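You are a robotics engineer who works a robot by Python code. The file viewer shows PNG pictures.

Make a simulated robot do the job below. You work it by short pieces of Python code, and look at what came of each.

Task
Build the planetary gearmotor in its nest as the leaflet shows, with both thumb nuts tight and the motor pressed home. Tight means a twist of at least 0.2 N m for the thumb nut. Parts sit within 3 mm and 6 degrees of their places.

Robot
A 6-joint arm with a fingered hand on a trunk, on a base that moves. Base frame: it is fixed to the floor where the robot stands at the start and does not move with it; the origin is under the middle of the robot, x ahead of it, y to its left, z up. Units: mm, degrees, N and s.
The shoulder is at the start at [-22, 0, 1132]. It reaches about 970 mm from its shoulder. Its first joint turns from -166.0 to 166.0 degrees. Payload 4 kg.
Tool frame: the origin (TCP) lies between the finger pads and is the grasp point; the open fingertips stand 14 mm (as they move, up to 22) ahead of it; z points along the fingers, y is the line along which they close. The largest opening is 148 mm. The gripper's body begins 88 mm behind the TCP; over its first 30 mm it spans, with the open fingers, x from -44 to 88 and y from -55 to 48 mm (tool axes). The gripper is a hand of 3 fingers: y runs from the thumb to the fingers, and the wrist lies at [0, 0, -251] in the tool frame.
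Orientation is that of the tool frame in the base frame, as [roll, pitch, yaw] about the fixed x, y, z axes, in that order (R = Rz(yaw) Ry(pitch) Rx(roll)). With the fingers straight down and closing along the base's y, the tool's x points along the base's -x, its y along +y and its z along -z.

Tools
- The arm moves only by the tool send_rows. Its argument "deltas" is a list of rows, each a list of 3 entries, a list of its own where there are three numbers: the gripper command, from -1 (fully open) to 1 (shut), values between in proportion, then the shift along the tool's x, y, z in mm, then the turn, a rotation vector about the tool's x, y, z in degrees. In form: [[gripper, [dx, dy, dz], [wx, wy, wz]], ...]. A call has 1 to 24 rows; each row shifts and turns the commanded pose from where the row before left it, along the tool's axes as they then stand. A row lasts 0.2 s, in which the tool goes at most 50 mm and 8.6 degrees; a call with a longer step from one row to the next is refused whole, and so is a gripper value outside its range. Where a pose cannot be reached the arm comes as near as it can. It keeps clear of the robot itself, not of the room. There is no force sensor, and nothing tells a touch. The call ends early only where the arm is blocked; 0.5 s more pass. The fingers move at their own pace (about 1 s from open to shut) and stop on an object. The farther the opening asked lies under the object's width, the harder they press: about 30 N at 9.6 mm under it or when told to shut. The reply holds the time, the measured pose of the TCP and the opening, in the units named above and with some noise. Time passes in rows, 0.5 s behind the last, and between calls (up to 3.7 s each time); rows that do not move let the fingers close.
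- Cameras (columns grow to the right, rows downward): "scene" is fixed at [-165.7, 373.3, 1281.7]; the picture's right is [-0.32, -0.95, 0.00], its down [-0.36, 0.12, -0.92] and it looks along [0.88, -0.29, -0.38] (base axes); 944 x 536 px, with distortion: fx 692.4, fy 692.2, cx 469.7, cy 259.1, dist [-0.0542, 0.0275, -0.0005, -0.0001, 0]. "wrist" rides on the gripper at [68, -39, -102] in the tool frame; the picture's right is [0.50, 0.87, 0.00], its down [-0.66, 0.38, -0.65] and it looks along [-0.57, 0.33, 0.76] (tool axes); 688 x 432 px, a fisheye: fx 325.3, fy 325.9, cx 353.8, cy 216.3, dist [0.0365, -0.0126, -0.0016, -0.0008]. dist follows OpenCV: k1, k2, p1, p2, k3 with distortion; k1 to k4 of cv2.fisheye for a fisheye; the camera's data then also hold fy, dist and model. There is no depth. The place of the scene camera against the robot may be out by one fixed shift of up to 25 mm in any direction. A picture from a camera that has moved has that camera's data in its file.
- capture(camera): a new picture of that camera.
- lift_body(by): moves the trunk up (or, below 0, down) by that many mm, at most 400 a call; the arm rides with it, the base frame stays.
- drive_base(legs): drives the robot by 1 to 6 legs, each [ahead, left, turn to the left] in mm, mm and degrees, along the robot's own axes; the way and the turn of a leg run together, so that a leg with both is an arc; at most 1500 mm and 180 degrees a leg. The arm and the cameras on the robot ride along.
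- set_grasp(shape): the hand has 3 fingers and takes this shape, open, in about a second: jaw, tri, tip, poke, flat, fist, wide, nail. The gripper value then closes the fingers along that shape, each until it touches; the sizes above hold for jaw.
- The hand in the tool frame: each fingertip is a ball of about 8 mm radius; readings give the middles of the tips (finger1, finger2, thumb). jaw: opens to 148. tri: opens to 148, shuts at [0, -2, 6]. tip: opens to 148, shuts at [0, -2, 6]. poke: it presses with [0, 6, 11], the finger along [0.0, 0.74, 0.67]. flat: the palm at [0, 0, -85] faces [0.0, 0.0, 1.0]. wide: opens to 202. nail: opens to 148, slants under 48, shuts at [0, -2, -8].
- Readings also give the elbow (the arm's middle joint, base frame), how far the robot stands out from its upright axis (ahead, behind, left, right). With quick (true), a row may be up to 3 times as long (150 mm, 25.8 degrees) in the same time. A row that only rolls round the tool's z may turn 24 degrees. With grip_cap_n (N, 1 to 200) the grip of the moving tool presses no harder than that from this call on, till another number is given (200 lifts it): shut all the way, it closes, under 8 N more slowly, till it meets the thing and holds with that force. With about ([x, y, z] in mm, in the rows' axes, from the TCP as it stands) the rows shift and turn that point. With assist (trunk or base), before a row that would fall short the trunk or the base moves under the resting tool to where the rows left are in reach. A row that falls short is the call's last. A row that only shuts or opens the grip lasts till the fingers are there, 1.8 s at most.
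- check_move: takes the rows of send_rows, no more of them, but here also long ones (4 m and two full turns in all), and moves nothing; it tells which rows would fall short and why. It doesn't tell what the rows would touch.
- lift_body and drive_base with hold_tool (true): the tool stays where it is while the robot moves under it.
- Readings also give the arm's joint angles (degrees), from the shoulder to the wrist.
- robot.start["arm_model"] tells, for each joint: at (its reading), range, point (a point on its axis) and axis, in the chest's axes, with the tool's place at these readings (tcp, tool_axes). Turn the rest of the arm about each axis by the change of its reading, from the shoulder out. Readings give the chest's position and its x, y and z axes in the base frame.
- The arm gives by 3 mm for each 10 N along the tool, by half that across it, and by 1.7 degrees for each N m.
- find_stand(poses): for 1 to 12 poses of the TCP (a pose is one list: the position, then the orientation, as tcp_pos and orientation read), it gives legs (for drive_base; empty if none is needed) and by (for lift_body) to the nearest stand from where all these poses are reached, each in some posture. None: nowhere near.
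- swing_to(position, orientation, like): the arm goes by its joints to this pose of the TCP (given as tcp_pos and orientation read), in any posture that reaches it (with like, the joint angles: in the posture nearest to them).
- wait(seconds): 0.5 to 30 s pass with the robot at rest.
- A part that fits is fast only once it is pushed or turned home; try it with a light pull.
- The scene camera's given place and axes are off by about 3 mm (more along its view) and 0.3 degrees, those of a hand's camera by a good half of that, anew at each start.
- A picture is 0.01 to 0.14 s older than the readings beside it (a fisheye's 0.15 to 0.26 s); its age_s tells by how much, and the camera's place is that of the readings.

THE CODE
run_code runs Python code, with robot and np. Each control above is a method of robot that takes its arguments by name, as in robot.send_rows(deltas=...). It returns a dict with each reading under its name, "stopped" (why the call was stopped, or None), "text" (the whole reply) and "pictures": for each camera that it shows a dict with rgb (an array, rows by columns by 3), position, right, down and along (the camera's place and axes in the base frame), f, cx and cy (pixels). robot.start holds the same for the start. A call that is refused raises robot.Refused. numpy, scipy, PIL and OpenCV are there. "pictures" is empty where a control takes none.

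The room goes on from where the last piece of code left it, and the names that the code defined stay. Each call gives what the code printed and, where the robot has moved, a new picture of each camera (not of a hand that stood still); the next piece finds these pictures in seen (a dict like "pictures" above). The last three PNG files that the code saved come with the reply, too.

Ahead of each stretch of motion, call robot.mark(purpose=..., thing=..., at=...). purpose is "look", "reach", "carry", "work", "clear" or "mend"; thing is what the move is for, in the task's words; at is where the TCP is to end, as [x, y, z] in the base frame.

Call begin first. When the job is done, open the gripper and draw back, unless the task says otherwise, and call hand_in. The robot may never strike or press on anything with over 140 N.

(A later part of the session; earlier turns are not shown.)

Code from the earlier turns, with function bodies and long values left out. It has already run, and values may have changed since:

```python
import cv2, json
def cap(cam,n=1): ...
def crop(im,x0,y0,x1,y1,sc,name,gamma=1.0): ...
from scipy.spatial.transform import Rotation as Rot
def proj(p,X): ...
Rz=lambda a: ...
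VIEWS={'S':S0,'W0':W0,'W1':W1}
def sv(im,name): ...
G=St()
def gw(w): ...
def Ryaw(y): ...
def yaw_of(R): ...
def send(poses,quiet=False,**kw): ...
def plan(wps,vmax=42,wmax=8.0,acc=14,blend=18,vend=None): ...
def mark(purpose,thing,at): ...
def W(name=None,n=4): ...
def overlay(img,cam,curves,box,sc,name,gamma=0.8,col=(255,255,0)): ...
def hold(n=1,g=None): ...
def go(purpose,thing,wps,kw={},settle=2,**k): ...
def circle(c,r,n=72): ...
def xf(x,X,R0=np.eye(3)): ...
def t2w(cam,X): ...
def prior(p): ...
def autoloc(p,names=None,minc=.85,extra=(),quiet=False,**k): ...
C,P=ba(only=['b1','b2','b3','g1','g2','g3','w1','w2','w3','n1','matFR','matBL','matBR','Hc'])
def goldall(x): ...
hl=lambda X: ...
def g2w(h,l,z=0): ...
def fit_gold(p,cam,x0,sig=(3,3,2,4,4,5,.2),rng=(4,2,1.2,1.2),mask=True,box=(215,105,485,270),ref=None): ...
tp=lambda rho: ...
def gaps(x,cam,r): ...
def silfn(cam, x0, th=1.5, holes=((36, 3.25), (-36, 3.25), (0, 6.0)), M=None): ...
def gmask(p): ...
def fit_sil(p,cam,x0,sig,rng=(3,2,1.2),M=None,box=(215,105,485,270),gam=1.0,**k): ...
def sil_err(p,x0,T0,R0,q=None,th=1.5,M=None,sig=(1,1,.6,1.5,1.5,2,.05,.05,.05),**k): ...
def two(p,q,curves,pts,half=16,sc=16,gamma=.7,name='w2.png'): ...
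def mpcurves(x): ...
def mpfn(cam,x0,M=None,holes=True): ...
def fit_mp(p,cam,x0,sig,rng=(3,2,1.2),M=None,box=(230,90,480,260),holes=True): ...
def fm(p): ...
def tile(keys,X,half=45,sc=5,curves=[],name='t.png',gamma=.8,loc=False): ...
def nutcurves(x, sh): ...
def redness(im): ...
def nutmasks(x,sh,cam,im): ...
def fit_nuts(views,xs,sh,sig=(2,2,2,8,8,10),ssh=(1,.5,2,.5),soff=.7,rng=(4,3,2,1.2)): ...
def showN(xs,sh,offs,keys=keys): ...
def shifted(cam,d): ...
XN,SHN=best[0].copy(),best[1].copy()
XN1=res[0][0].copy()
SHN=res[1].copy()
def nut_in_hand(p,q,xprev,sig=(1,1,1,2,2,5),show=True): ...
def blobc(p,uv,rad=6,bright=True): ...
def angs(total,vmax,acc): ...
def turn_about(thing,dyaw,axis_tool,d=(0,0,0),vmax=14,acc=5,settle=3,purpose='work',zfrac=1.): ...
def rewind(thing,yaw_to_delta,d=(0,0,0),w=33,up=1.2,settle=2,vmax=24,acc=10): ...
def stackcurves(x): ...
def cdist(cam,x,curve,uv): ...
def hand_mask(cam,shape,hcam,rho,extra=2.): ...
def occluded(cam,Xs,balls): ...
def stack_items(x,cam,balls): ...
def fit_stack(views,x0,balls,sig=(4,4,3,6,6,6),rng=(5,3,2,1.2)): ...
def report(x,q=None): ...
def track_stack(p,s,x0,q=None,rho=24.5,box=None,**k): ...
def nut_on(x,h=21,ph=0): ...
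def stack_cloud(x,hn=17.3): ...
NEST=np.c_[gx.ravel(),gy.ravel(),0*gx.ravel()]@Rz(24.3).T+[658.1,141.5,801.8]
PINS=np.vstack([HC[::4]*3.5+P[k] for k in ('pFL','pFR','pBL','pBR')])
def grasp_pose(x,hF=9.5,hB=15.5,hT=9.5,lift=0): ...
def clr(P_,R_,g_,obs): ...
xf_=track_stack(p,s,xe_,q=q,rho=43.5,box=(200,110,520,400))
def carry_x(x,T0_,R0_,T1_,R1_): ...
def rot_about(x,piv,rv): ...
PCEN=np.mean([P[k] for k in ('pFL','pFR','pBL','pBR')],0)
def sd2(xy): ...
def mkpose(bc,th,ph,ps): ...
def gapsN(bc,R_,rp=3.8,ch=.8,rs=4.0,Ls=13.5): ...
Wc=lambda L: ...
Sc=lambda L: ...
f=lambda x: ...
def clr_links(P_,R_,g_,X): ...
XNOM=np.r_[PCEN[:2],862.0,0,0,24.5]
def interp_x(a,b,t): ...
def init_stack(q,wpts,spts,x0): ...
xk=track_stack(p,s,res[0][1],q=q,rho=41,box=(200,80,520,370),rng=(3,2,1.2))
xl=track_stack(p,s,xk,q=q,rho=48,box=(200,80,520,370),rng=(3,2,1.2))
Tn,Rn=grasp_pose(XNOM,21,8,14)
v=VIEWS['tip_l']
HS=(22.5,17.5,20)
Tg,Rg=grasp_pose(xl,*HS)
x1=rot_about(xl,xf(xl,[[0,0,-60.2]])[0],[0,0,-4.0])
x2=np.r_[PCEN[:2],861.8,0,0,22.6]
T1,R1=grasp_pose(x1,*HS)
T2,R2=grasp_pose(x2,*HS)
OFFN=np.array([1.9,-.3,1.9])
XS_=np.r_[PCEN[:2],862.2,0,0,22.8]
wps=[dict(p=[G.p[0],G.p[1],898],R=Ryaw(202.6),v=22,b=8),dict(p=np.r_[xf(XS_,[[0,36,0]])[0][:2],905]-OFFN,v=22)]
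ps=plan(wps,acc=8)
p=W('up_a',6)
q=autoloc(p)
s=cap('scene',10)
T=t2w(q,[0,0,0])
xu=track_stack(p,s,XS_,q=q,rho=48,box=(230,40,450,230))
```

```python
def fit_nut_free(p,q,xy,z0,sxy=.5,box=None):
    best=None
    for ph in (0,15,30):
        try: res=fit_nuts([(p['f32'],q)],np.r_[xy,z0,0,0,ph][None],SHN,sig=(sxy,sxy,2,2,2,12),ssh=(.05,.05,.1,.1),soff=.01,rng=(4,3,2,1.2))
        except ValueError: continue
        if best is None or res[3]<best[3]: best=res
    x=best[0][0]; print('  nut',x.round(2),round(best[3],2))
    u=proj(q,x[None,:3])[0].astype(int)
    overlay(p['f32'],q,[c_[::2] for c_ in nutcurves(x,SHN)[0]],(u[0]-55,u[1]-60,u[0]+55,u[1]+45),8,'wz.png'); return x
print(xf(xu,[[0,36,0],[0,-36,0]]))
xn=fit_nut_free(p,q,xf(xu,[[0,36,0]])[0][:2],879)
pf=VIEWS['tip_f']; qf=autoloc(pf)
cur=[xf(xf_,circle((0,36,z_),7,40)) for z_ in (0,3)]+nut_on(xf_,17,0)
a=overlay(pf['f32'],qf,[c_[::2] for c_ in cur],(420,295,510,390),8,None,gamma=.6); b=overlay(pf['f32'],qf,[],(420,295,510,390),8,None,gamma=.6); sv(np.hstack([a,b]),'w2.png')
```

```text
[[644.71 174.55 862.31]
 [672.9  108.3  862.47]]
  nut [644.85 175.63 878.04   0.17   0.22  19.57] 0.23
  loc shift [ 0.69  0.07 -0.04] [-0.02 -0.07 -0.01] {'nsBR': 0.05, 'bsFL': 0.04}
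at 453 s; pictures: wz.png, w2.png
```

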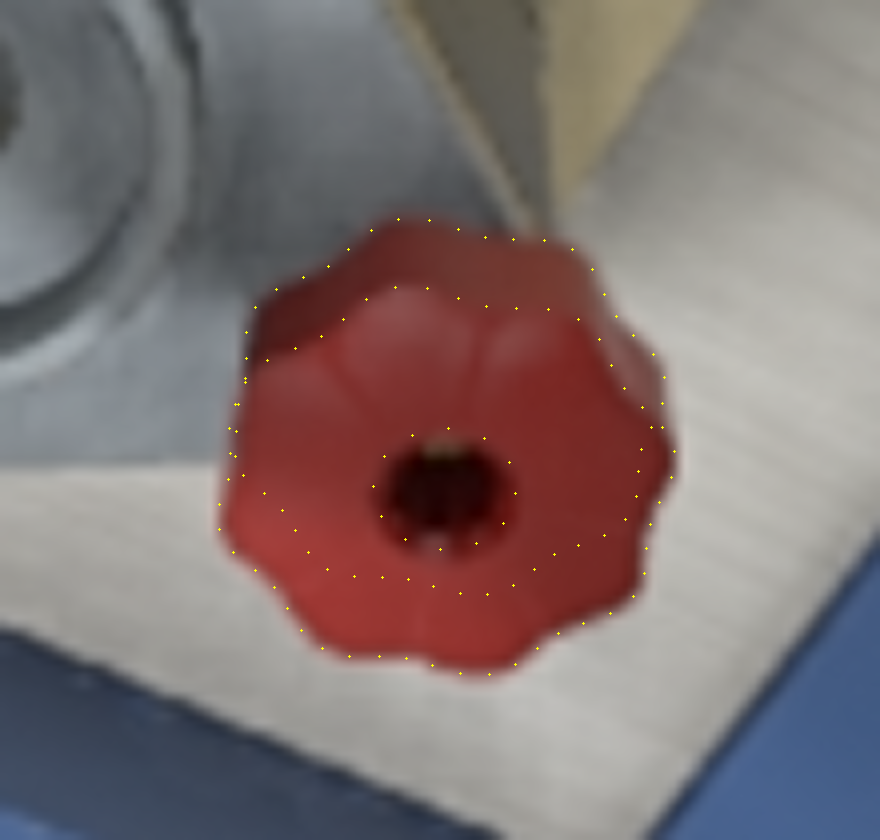

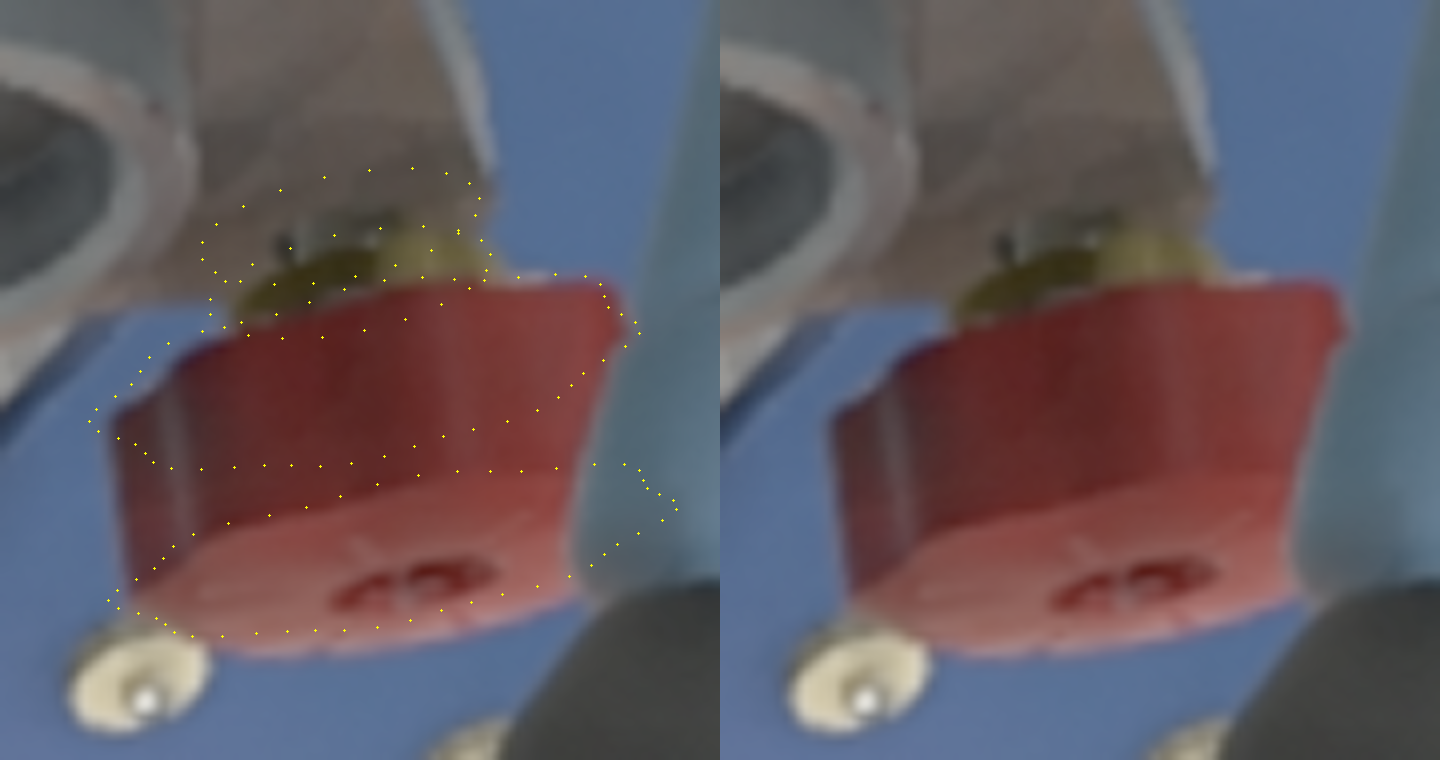

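```python
NL_=np.array([644.8,175.0]); OFFN=np.array([1.7,-.4,1.9])
wps=[dict(p=np.r_[NL_,905]-OFFN,yaw=250,w=26,v=20,b=3),dict(p=np.r_[NL_,896]-OFFN,yaw=285,w=18,v=8)]
r=go('reach','thumb nut',wps,settle=3,kw=dict(grip_cap_n=200))
p=W('nl_a',6); q=autoloc(p); s=cap('scene',10); T=t2w(q,[0,0,0]); print('T',T,'off',T-G.p)
xn=fit_nut_free(p,q,NL_,878.3); print('nut-T',xn[:3]-T)
overlay(s['f32'],C['S'],[c_[::4] for c_ in nutcurves(xn,SHN)[0][:2]],(385,275,460,330),14,'s2.png',gamma=.6)
```

```text
t 455.7 tcp [644.  175.3 894.6] cmd [643.1 175.4 894.1] err [ 0.9 -0.1  0.5] rot err [ 0.15 -0.17  0.3 ] yaw 285.0 w 18.1 stopped None
   tips [[14.2, 7.2, 6.1], [-14.9, 7.4, 6.0], [-0.4, -17.6, 6.7]] q [-10.4, 28.1, 0.0, 111.9, -2.4, 32.7, -158.3]
  loc shift [-0.2  -0.2   0.84] [-0.06  0.07 -0.05] {'bsFL': 0.14, 'matFR': 0.19}
T [644.32 174.88 896.99] off [ 1.22 -0.52  2.89]
  nut [643.26 175.16 878.99  -0.92  -0.6   19.69] 0.28
nut-T [ -1.07   0.28 -18.  ]
at 456 s; pictures: scene, wrist, wz.png, s2.png
```

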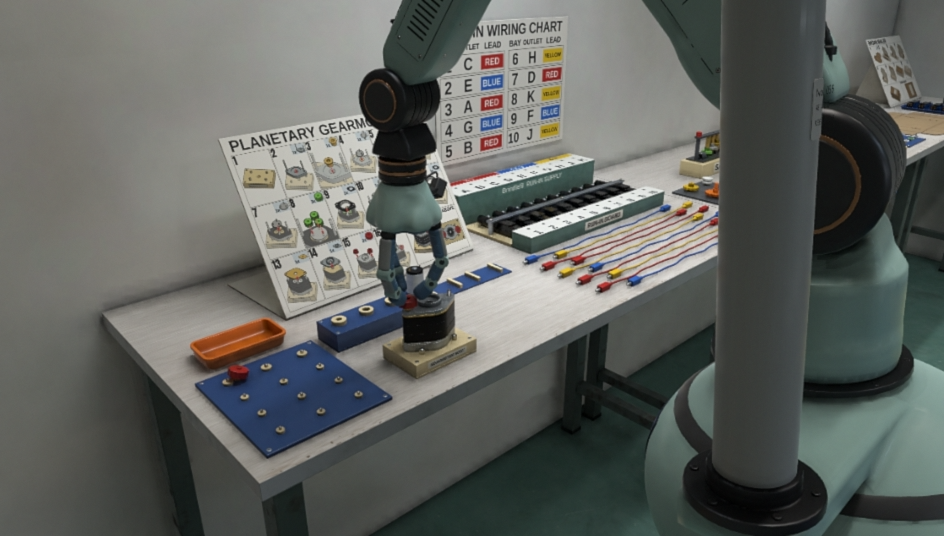

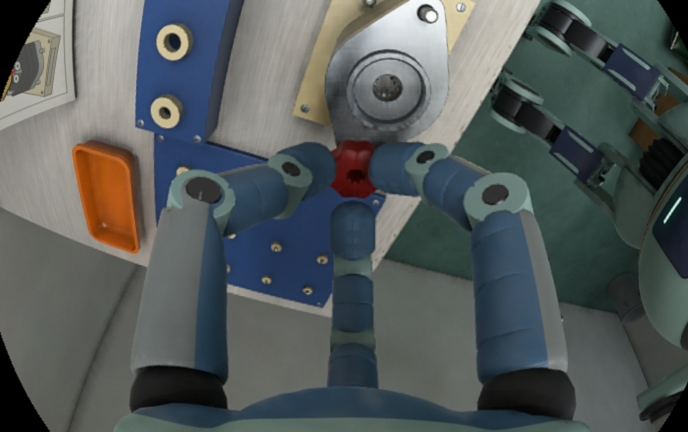

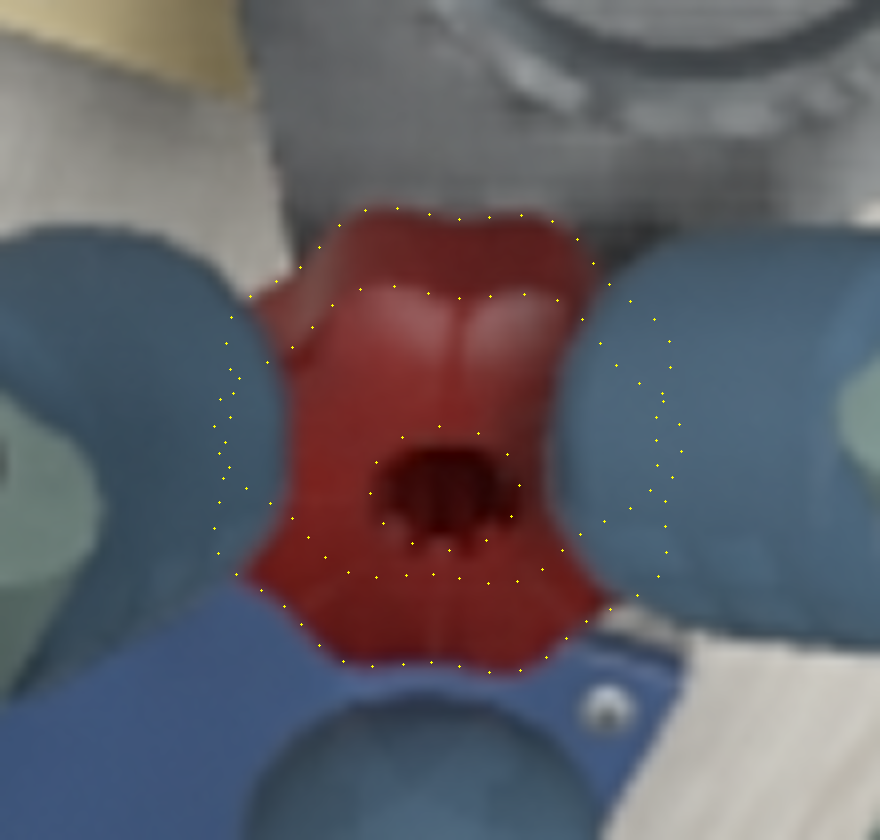

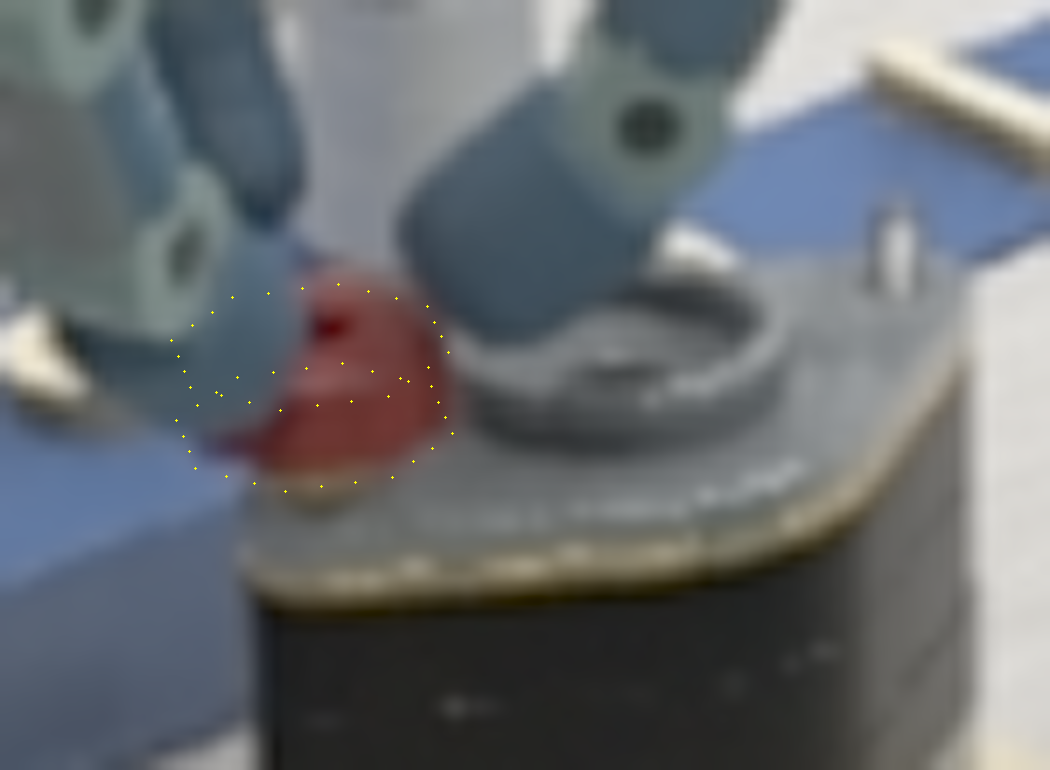

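```python
def stroke_rows(p0,R0_,g_,total,d=(0,0,0),vmax=22,acc=8):
    return [(p0+np.array(d)*a/total,Rz(a)@R0_,g_) for a in angs(total,vmax,acc)]
p1=G.p+[-.2,-.3,-6.3]
ps=plan([dict(p=p1,v=2.2)],acc=3); ps+=[ps[-1]]
mark('work','thumb nut',p1); r=send(ps)
p=W('nl_b',4); q=autoloc(p); T=t2w(q,[0,0,0]); print('T',T,'off',T-G.p); xn=fit_nut_free(p,q,[644,174.6],880); print('nut-T',xn[:3]-T)
s=cap('scene',8); overlay(s['f32'],C['S'],[],(385,275,460,330),14,'s2.png',gamma=.6)
```

```text
t 457.2 tcp [644.6 174.  892.5] cmd [642.9 175.1 887.8] err [ 1.7 -1.1  4.7] rot err [ 0.15 -0.17  0.3 ] yaw 285.0 w 19.0 stopped None
   tips [[13.7, 7.6, 3.9], [-14.9, 7.4, 6.0], [-0.4, -17.6, 6.7]] q [-10.3, 28.5, 0.0, 111.9, -2.3, 32.4, -158.4]
  loc shift [ 0.26 -0.37  3.39] [-0.16  0.03 -0.06] {'bsFL': 0.25, 'matFR': 0.3}
T [644.52 174.64 893.4 ] off [ 1.62 -0.46  5.6 ]
  nut [643.63 175.19 878.43  -0.43  -1.14  19.71] 0.24
nut-T [ -0.89   0.55 -14.97]
at 457 s; pictures: scene, wrist, wz.png, s2.png
```

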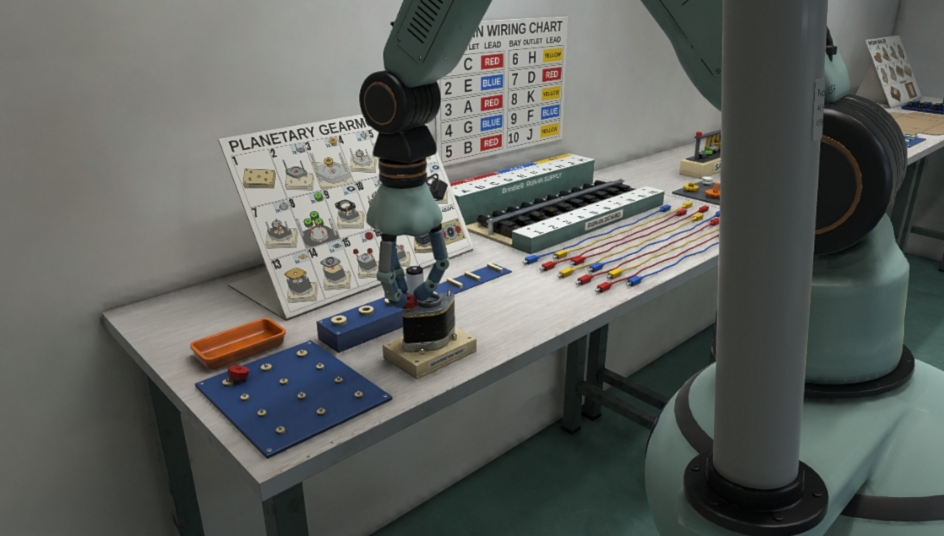

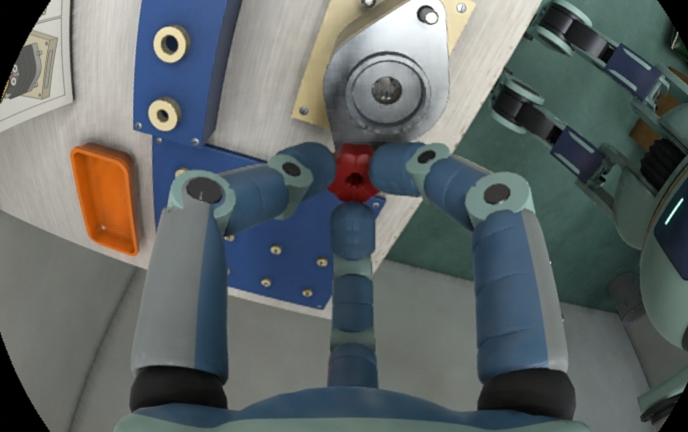

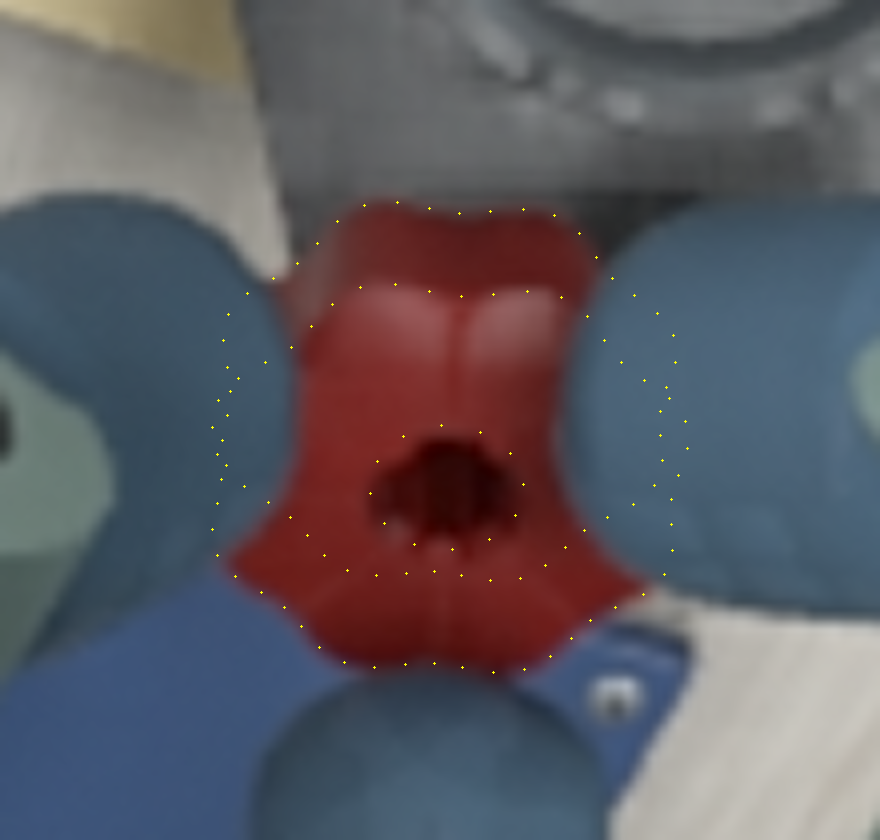

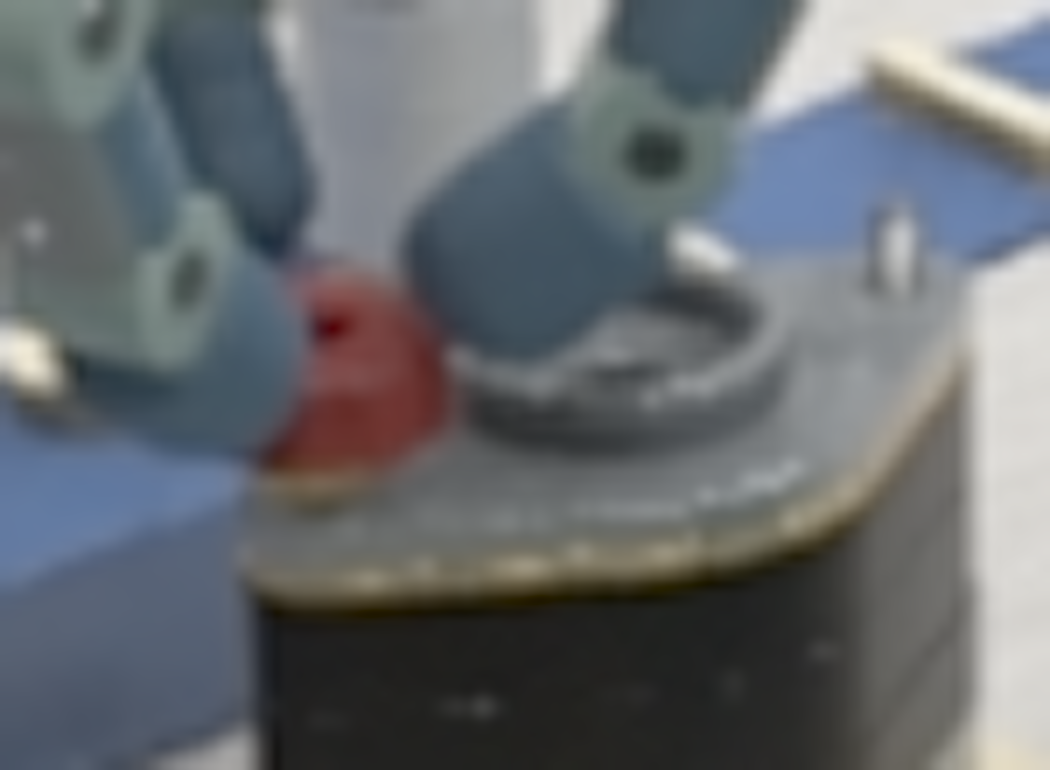

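```python
ps=stroke_rows(G.p,G.R,G.g,-320,d=(0,0,-.3),vmax=18,acc=6)
mark('work','thumb nut',ps[-1][0]); r=send(ps+[ps[-1]]*2,quick=True)
p=W('nl_c',4); q=autoloc(p); T=t2w(q,[0,0,0]); print('T',T,'off',T-G.p); xn=fit_nut_free(p,q,[644,174.6],879); print('nut-T',xn[:3]-T)
s=cap('scene',8); overlay(s['f32'],C['S'],[],(385,275,460,330),14,'s2.png',gamma=.6)
```

```text
t 461.9 tcp [644.1 174.  892.1] cmd [642.9 175.1 887.5] err [ 1.2 -1.1  4.6] rot err [ 0.16 -0.11  0.7 ] yaw 325.0 w 17.6 stopped None
   tips [[13.9, 7.1, 6.0], [-15.3, 9.9, 6.4], [-0.4, -17.6, 6.7]] q [-10.2, 28.7, 0.0, 112.0, -2.2, 32.2, 161.2]
no landmarks
T [644.52 174.08 889.47] off [ 1.62 -1.02  1.97]
  nut [643.71 174.8  875.94   1.16  -6.3   35.74] 0.33
nut-T [ -0.81   0.72 -13.53]
at 462 s; pictures: scene, wrist, wz.png, s2.png
```

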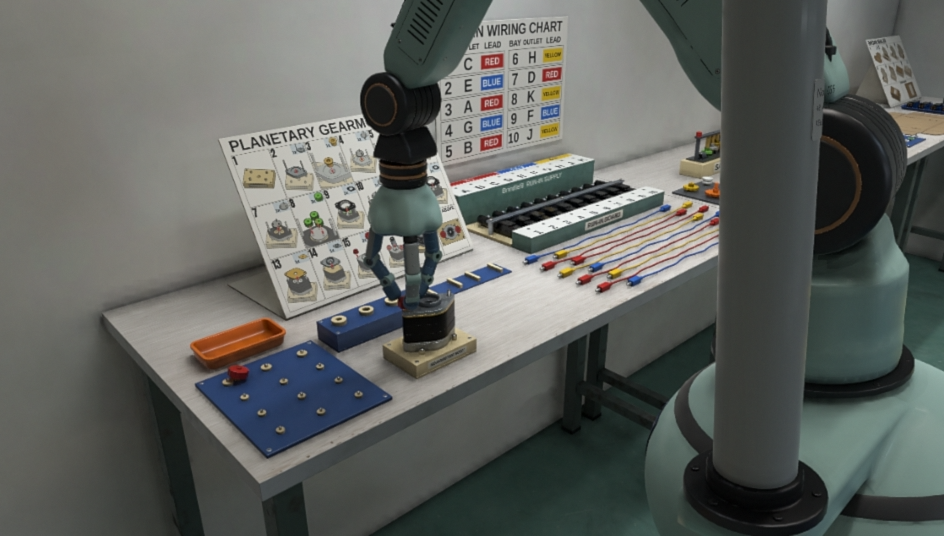

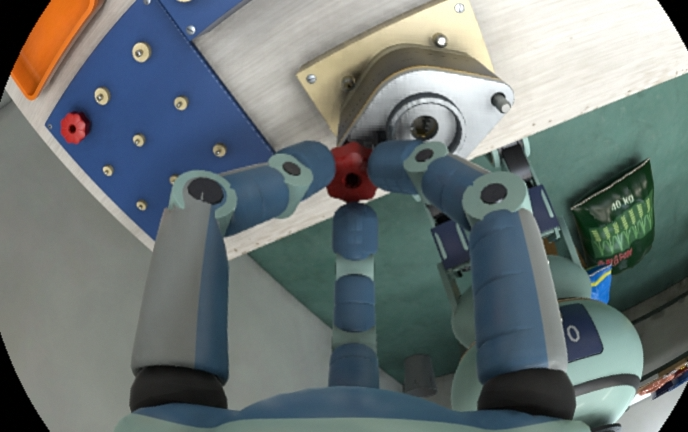

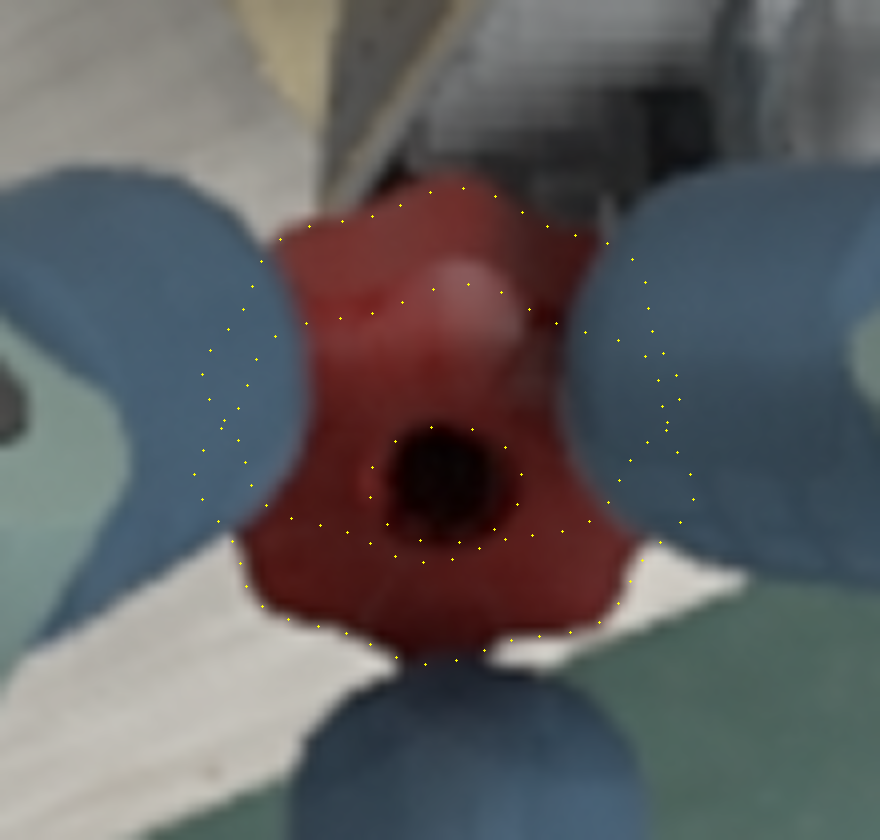

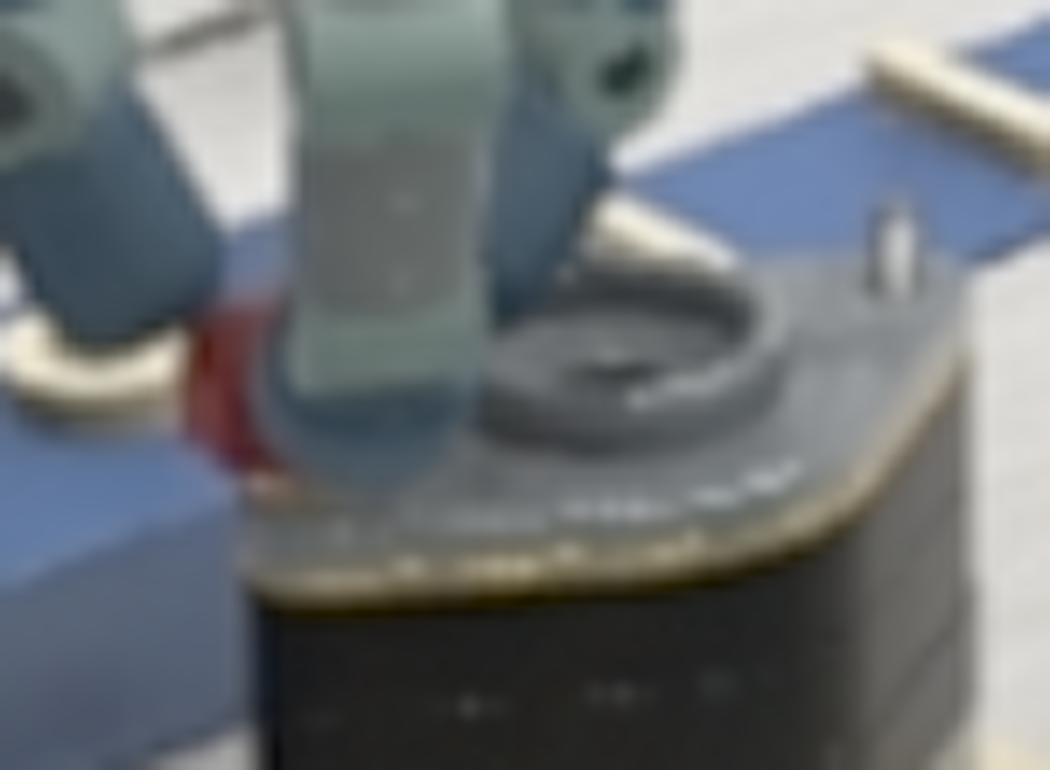

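```python
import inspect
print(G.p, yaw_of(G.R), G.g)
print(SHN, XN, XN1)
```

```text
[642.9 175.1 887.5] 325.0 0.7567567567567568
[12.85  0.62  8.59  4.14] [[666.43 401.48 801.61  16.48   8.55  -1.73]
 [681.77 366.63 804.09   0.13  -0.42   2.1 ]] [666.39 401.6  801.52  14.87   9.23  -1.15]
at 462 s; pictures: none, as the robot has not moved
```

```python
r=go('work','left thumb nut',[dict(p=[642.9,175.1,894.5],yaw=325,w=18,v=20)],settle=3)
print(r['tcp_pos'],r['orientation'])
p=W('nl_d',6); q=prior(p)
for k in ['nl_a','nl_b','nl_c']:
    if k in VIEWS: print(k,VIEWS[k]['tcp'],VIEWS[k]['cmd'][0],yaw_of(VIEWS[k]['cmd'][1]))
x=fit_nut_free(p,q,(644.0,174.6),879.5)
sv(p['f32'],'w.png')
s=cap('scene',6); crop(s['f32'],385,275,460,330,12,'s.png',.8); VIEWS['s_nl_d']=s
print([k for k in VIEWS.keys()][-25:])
```

```text
t 462.8 tcp [642.7 173.4 894.8] cmd [642.9 175.1 894.5] err [-0.2 -1.7  0.3] rot err [ 0.08 -0.06  0.6 ] yaw 325.0 w 18.1 stopped None
   tips [[14.1, 8.3, 6.7], [-14.3, 7.3, 5.6], [-0.4, -17.6, 6.7]] q [-10.3, 28.1, 0.0, 112.0, -2.2, 32.7, 161.3]
[642.7, 173.4, 894.8] [-179.9, 0.0, -34.4]
nl_a [644.  175.3 894.6] [643.1 175.4 894.1] 285.0
nl_b [644.6 174.  892.5] [642.9 175.1 887.8] 285.0
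nl_c [644.1 174.  892.1] [642.9 175.1 887.5] 325.0
  nut [643.67 175.28 878.24   0.14  -1.92  37.36] 0.31
Traceback (most recent call last):
  File "code315", line 7, in <module>
    sv(p['f32'],'w.png')
    ~~^^^^^^^^^^^^^^^^^^
  File "code9", line 20, in sv
    def sv(im,name): Image.fromarray(im).save(name)
                     ~~~~~~~~~~~~~~~^^^^
TypeError: Cannot handle this data type: (1, 1, 3), <f4
at 463 s; pictures: scene, wrist, wz.png
```

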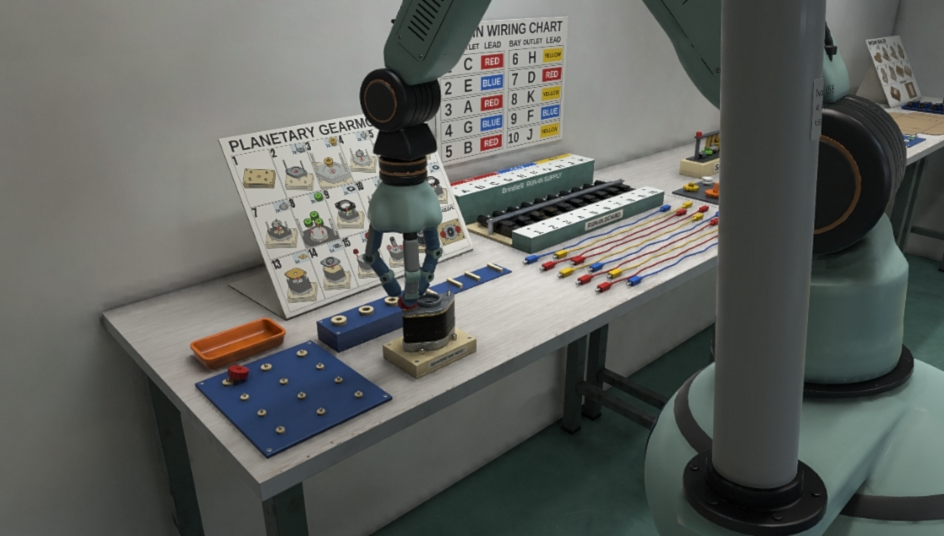

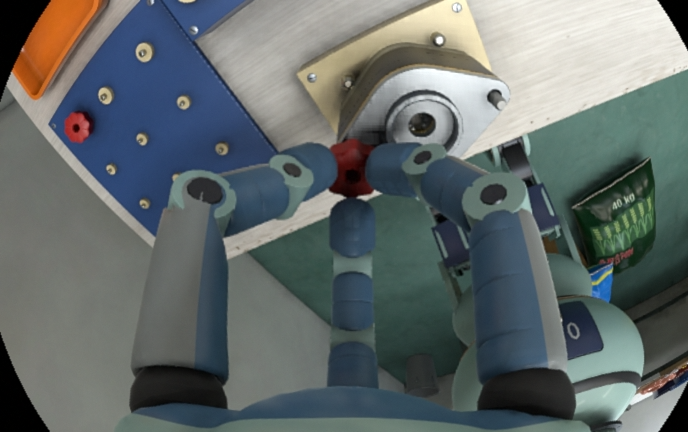

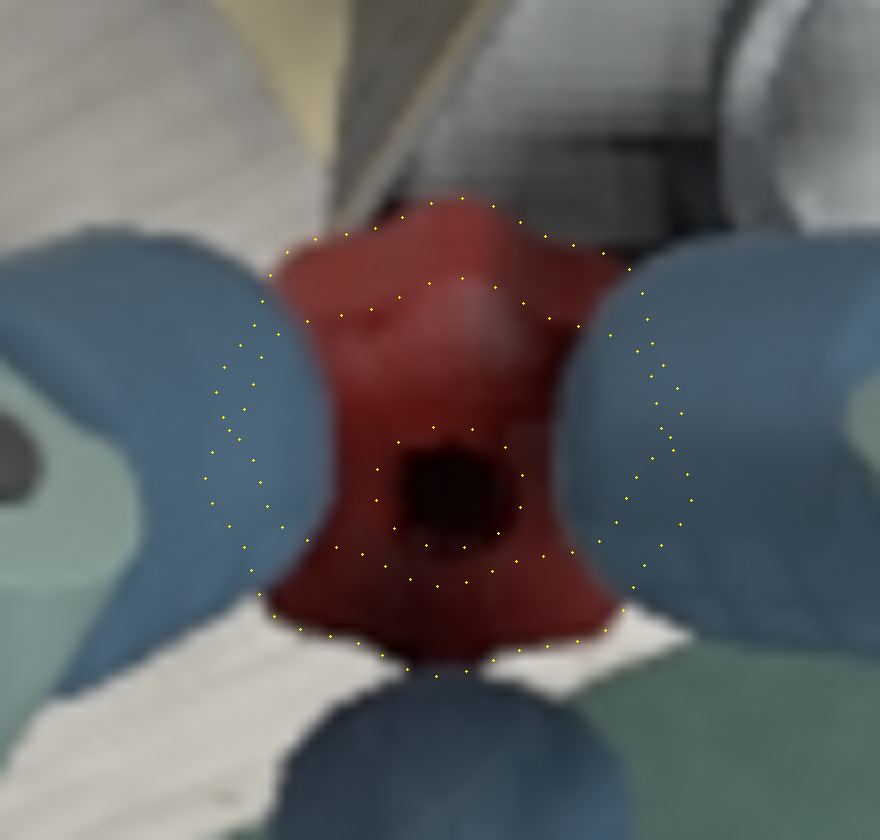

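```python
s=cap('scene',8); VIEWS['s_nl_d']=s
print([k for k in VIEWS.keys()][-25:])
crop(s['f32'],385,275,460,330,12,'s.png',.7)
```

```text
['n2_c', 'n2_d', 'n2_e', 'n2_f', 'n2_g', 'tipS', 'tip_a', 'tip_b', 'tip_c', 'tip_d', 'tip_e', 'tip_f', 'tip_g', 'tip_h', 'tip_i', 'tip_j', 'tip_k', 'tip_l', 'tip_m', 'up_a', 'nl_a', 'nl_b', 'nl_c', 'nl_d', 's_nl_d']
at 463 s; pictures: s.png
```

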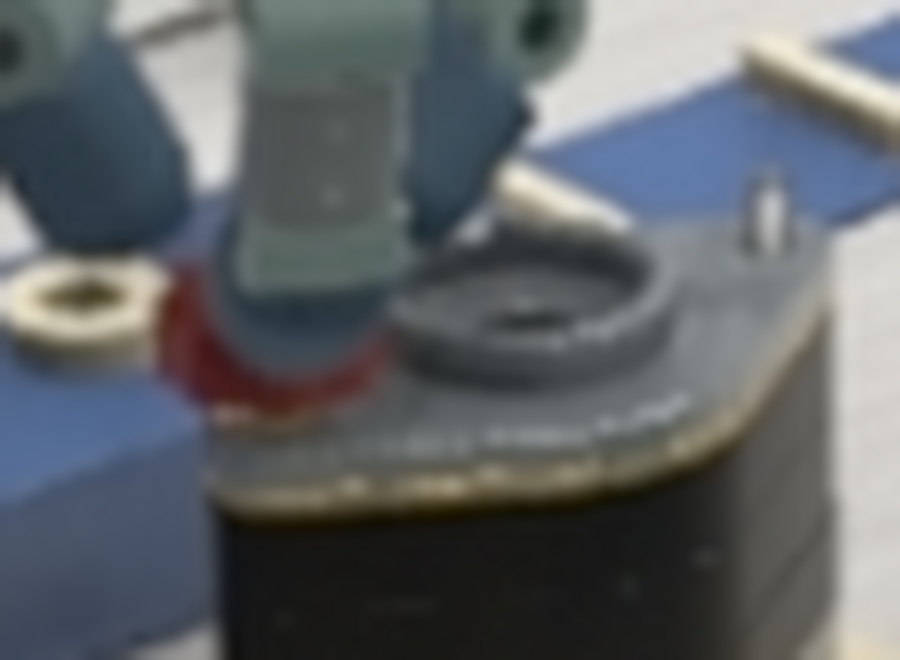

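```python
def rewind_hover(thing,p_to,total,w=18):
    ps=stroke_rows(G.p.copy(),G.R.copy(),gw(w),total,d=np.array(p_to)-G.p)
    mark('work',thing,ps[-1][0]); return send(ps+[ps[-1]]*3,quick=True)
r=rewind_hover('left thumb nut',[643.1,175.4,894.1],320)
p=W('nl_e',6)
for k in ['nl_a','nl_e']:
    v=VIEWS[k]; q=autoloc(v); print(k,v['tcp'],t2w(q,[0,0,0])); x=fit_nut_free(v,q,(644.0,174.6),879.5)
a=[cv2.resize(np.clip(VIEWS[k]['f32'][110:230,290:420],0,255),None,fx=6,fy=6,interpolation=cv2.INTER_LANCZOS4) for k in ['nl_a','nl_e']]
sv((255*(np.clip(np.hstack(a),0,255)/255)**.7).astype(np.uint8),'t.png')
s=cap('scene',8); VIEWS['s_nl_e']=s; crop(s['f32'],385,275,460,330,12,'s.png',.7)
```

```text
t 466.9 tcp [643.3 173.4 896.7] cmd [643.1 175.4 894.1] err [ 0.2 -2.   2.6] rot err [-0.15  0.17  0.3 ] yaw 285.0 w 18.2 stopped None
   tips [[14.1, 8.3, 6.7], [-14.6, 8.9, 6.0], [-0.4, -17.6, 6.7]] q [-10.4, 28.2, 0.0, 111.6, -2.5, 33.3, -158.2]
  loc shift [-0.2  -0.2   0.84] [-0.06  0.07 -0.05] {'bsFL': 0.14, 'matFR': 0.19}
nl_a [644.  175.3 894.6] [644.32 174.88 896.99]
  nut [643.33 175.03 879.2   -0.76  -0.91  19.63] 0.24
  loc shift [0.35 0.18 1.52] [-0.07 -0.04 -0.13] {'bsFL': 0.25, 'matFR': 0.2}
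nl_e [643.3 173.4 896.7] [644.38 174.69 897.64]
  nut [643.21 175.29 877.93  -0.69  -0.27  37.55] 0.23
at 467 s; pictures: scene, wrist, wz.png, t.png, s.png
```

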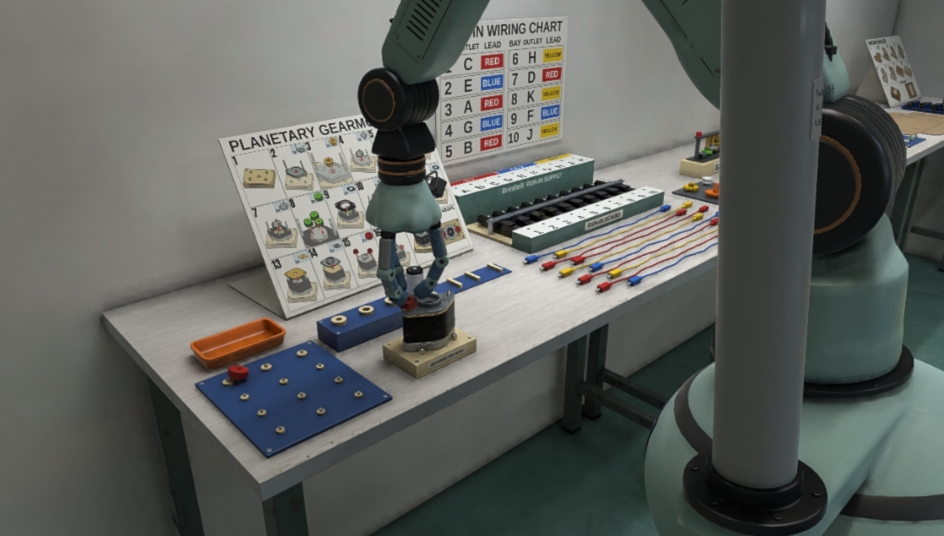

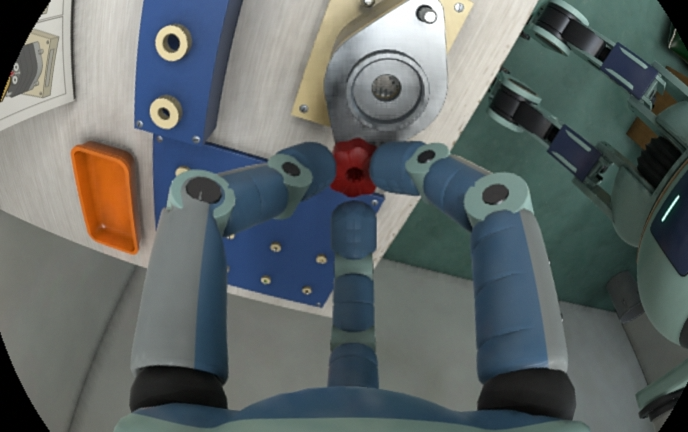

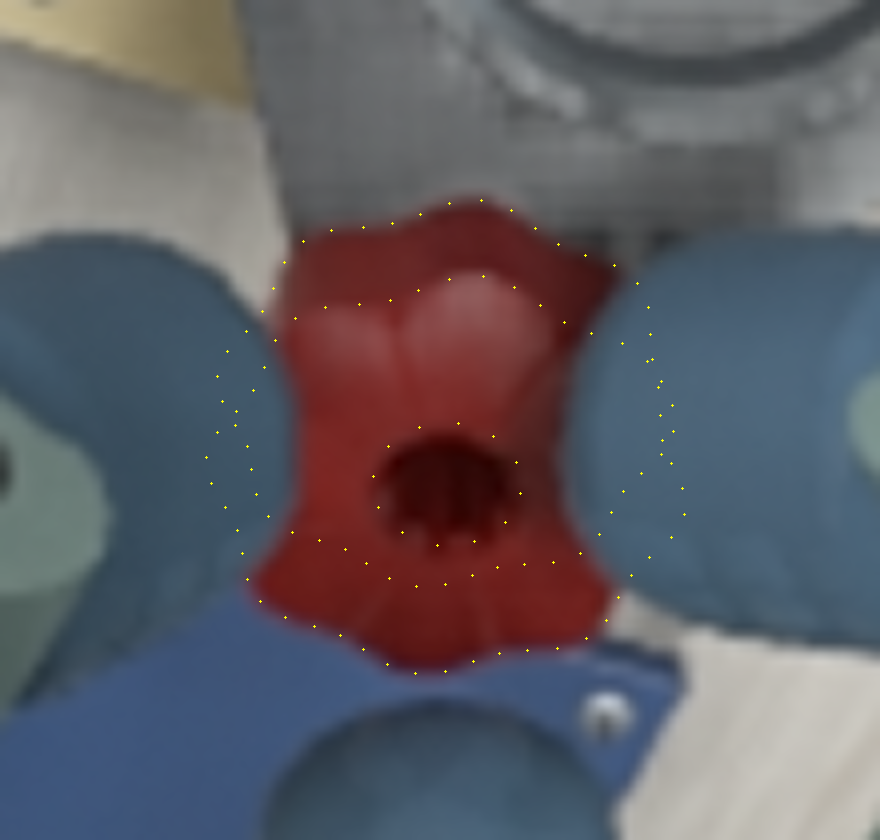

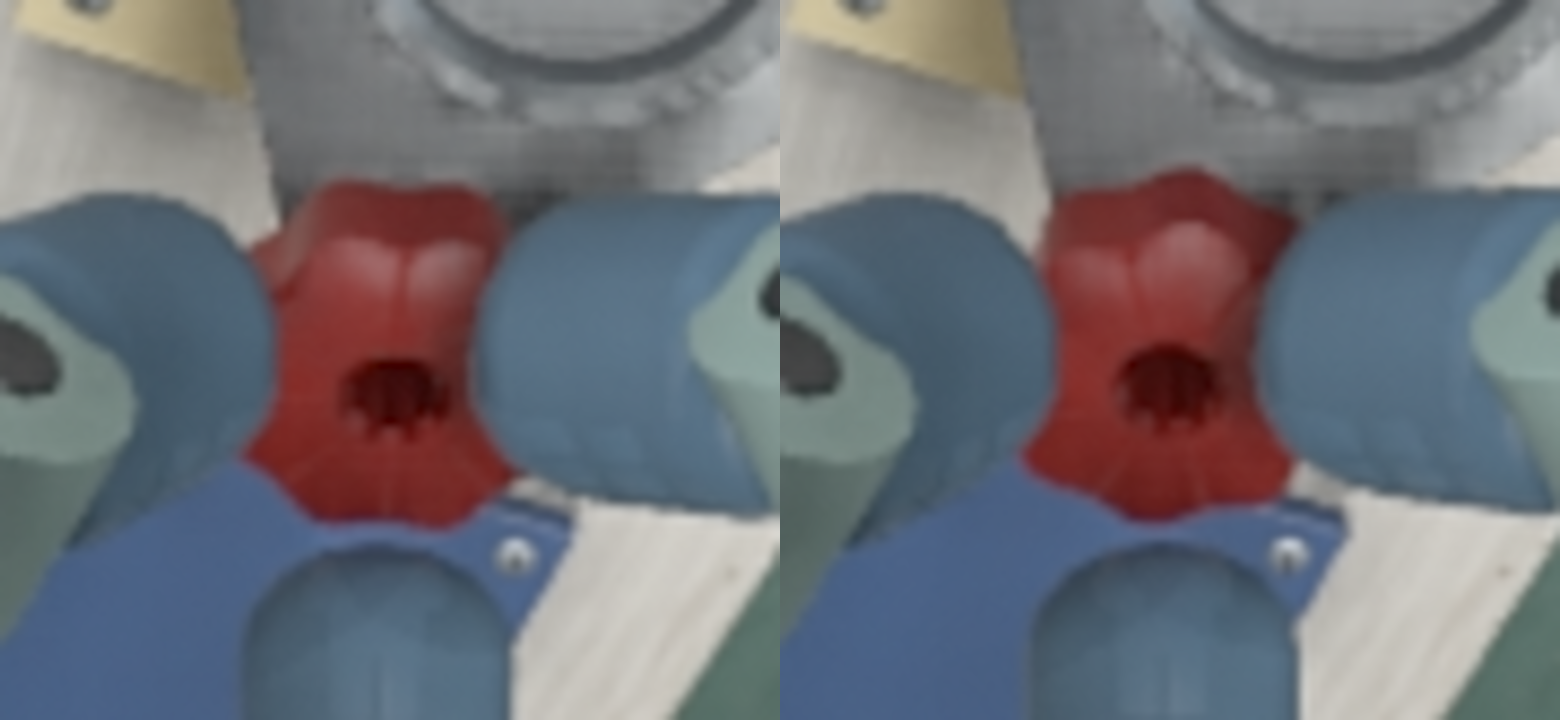

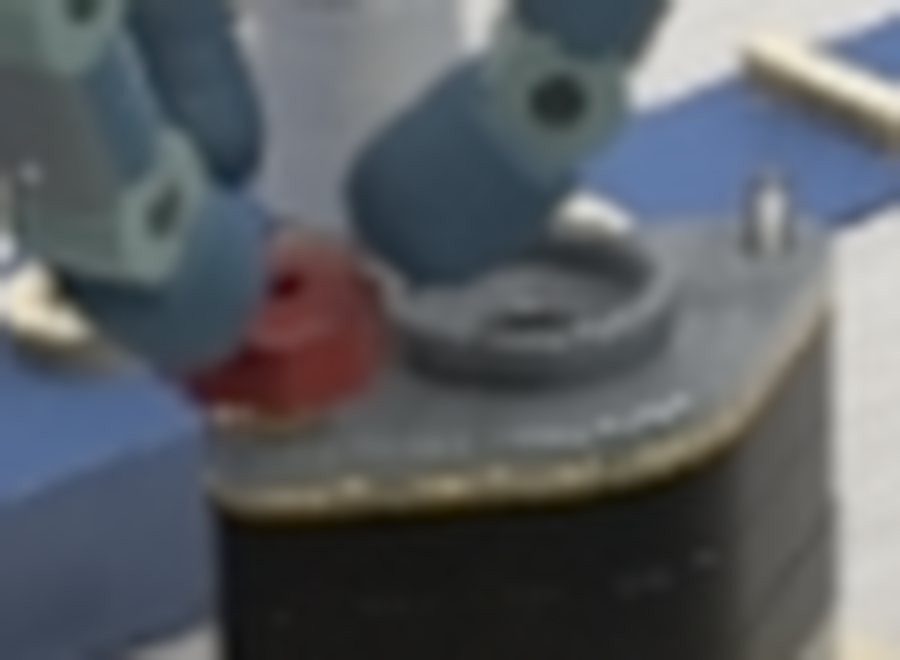

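```python
def cone_stroke(thing,xy,z0,z1,total=-320,w=18,name='x'):
    yw=yaw_of(G.R)
    r=go('work',thing,[dict(p=[xy[0],xy[1],z0],R=G.R.copy(),w=w,v=25)],settle=1)
    ps=stroke_rows(G.p.copy(),G.R.copy(),gw(w),total,d=(0,0,z1-z0))
    mark('work',thing,ps[-1][0]); r=send(ps+[ps[-1]]*2,quick=True); return r
r=cone_stroke('left thumb nut',(642.6,175.4),886.6,885.8)
p=W('nl_f',6); q=prior(p); x=fit_nut_free(p,q,(643.5,175.1),880)
s=cap('scene',8); VIEWS['s_nl_f']=s; crop(s['f32'],385,275,460,330,12,'s.png',.7)
```

```text
t 467.7 tcp [642.9 175.3 891.5] cmd [642.6 175.4 886.6] err [ 0.3 -0.1  4.9] rot err [-0.15  0.17  0.3 ] yaw 285.0 w 19.2 stopped None
   tips [[14.2, 7.9, 4.5], [-13.9, 8.4, 4.2], [-0.4, -17.6, 6.7]] q [-10.4, 28.8, 0.0, 111.6, -2.3, 32.8, -158.3]
t 472.0 tcp [642.6 174.7 888.2] cmd [642.6 175.4 885.8] err [ 0.  -0.7  2.4] rot err [-0.03 -0.22  0.5 ] yaw 325.0 w 18.0 stopped None
   tips [[16.4, 8.5, 5.8], [-16.1, 9.4, 6.3], [0.0, -17.6, 6.6]] q [-10.5, 28.9, 0.0, 112.0, -2.6, 31.9, 161.9]
  nut [639.79 175.36 875.07  -5.43   5.49  12.15] 0.41
at 472 s; pictures: scene, wrist, wz.png, s.png
```

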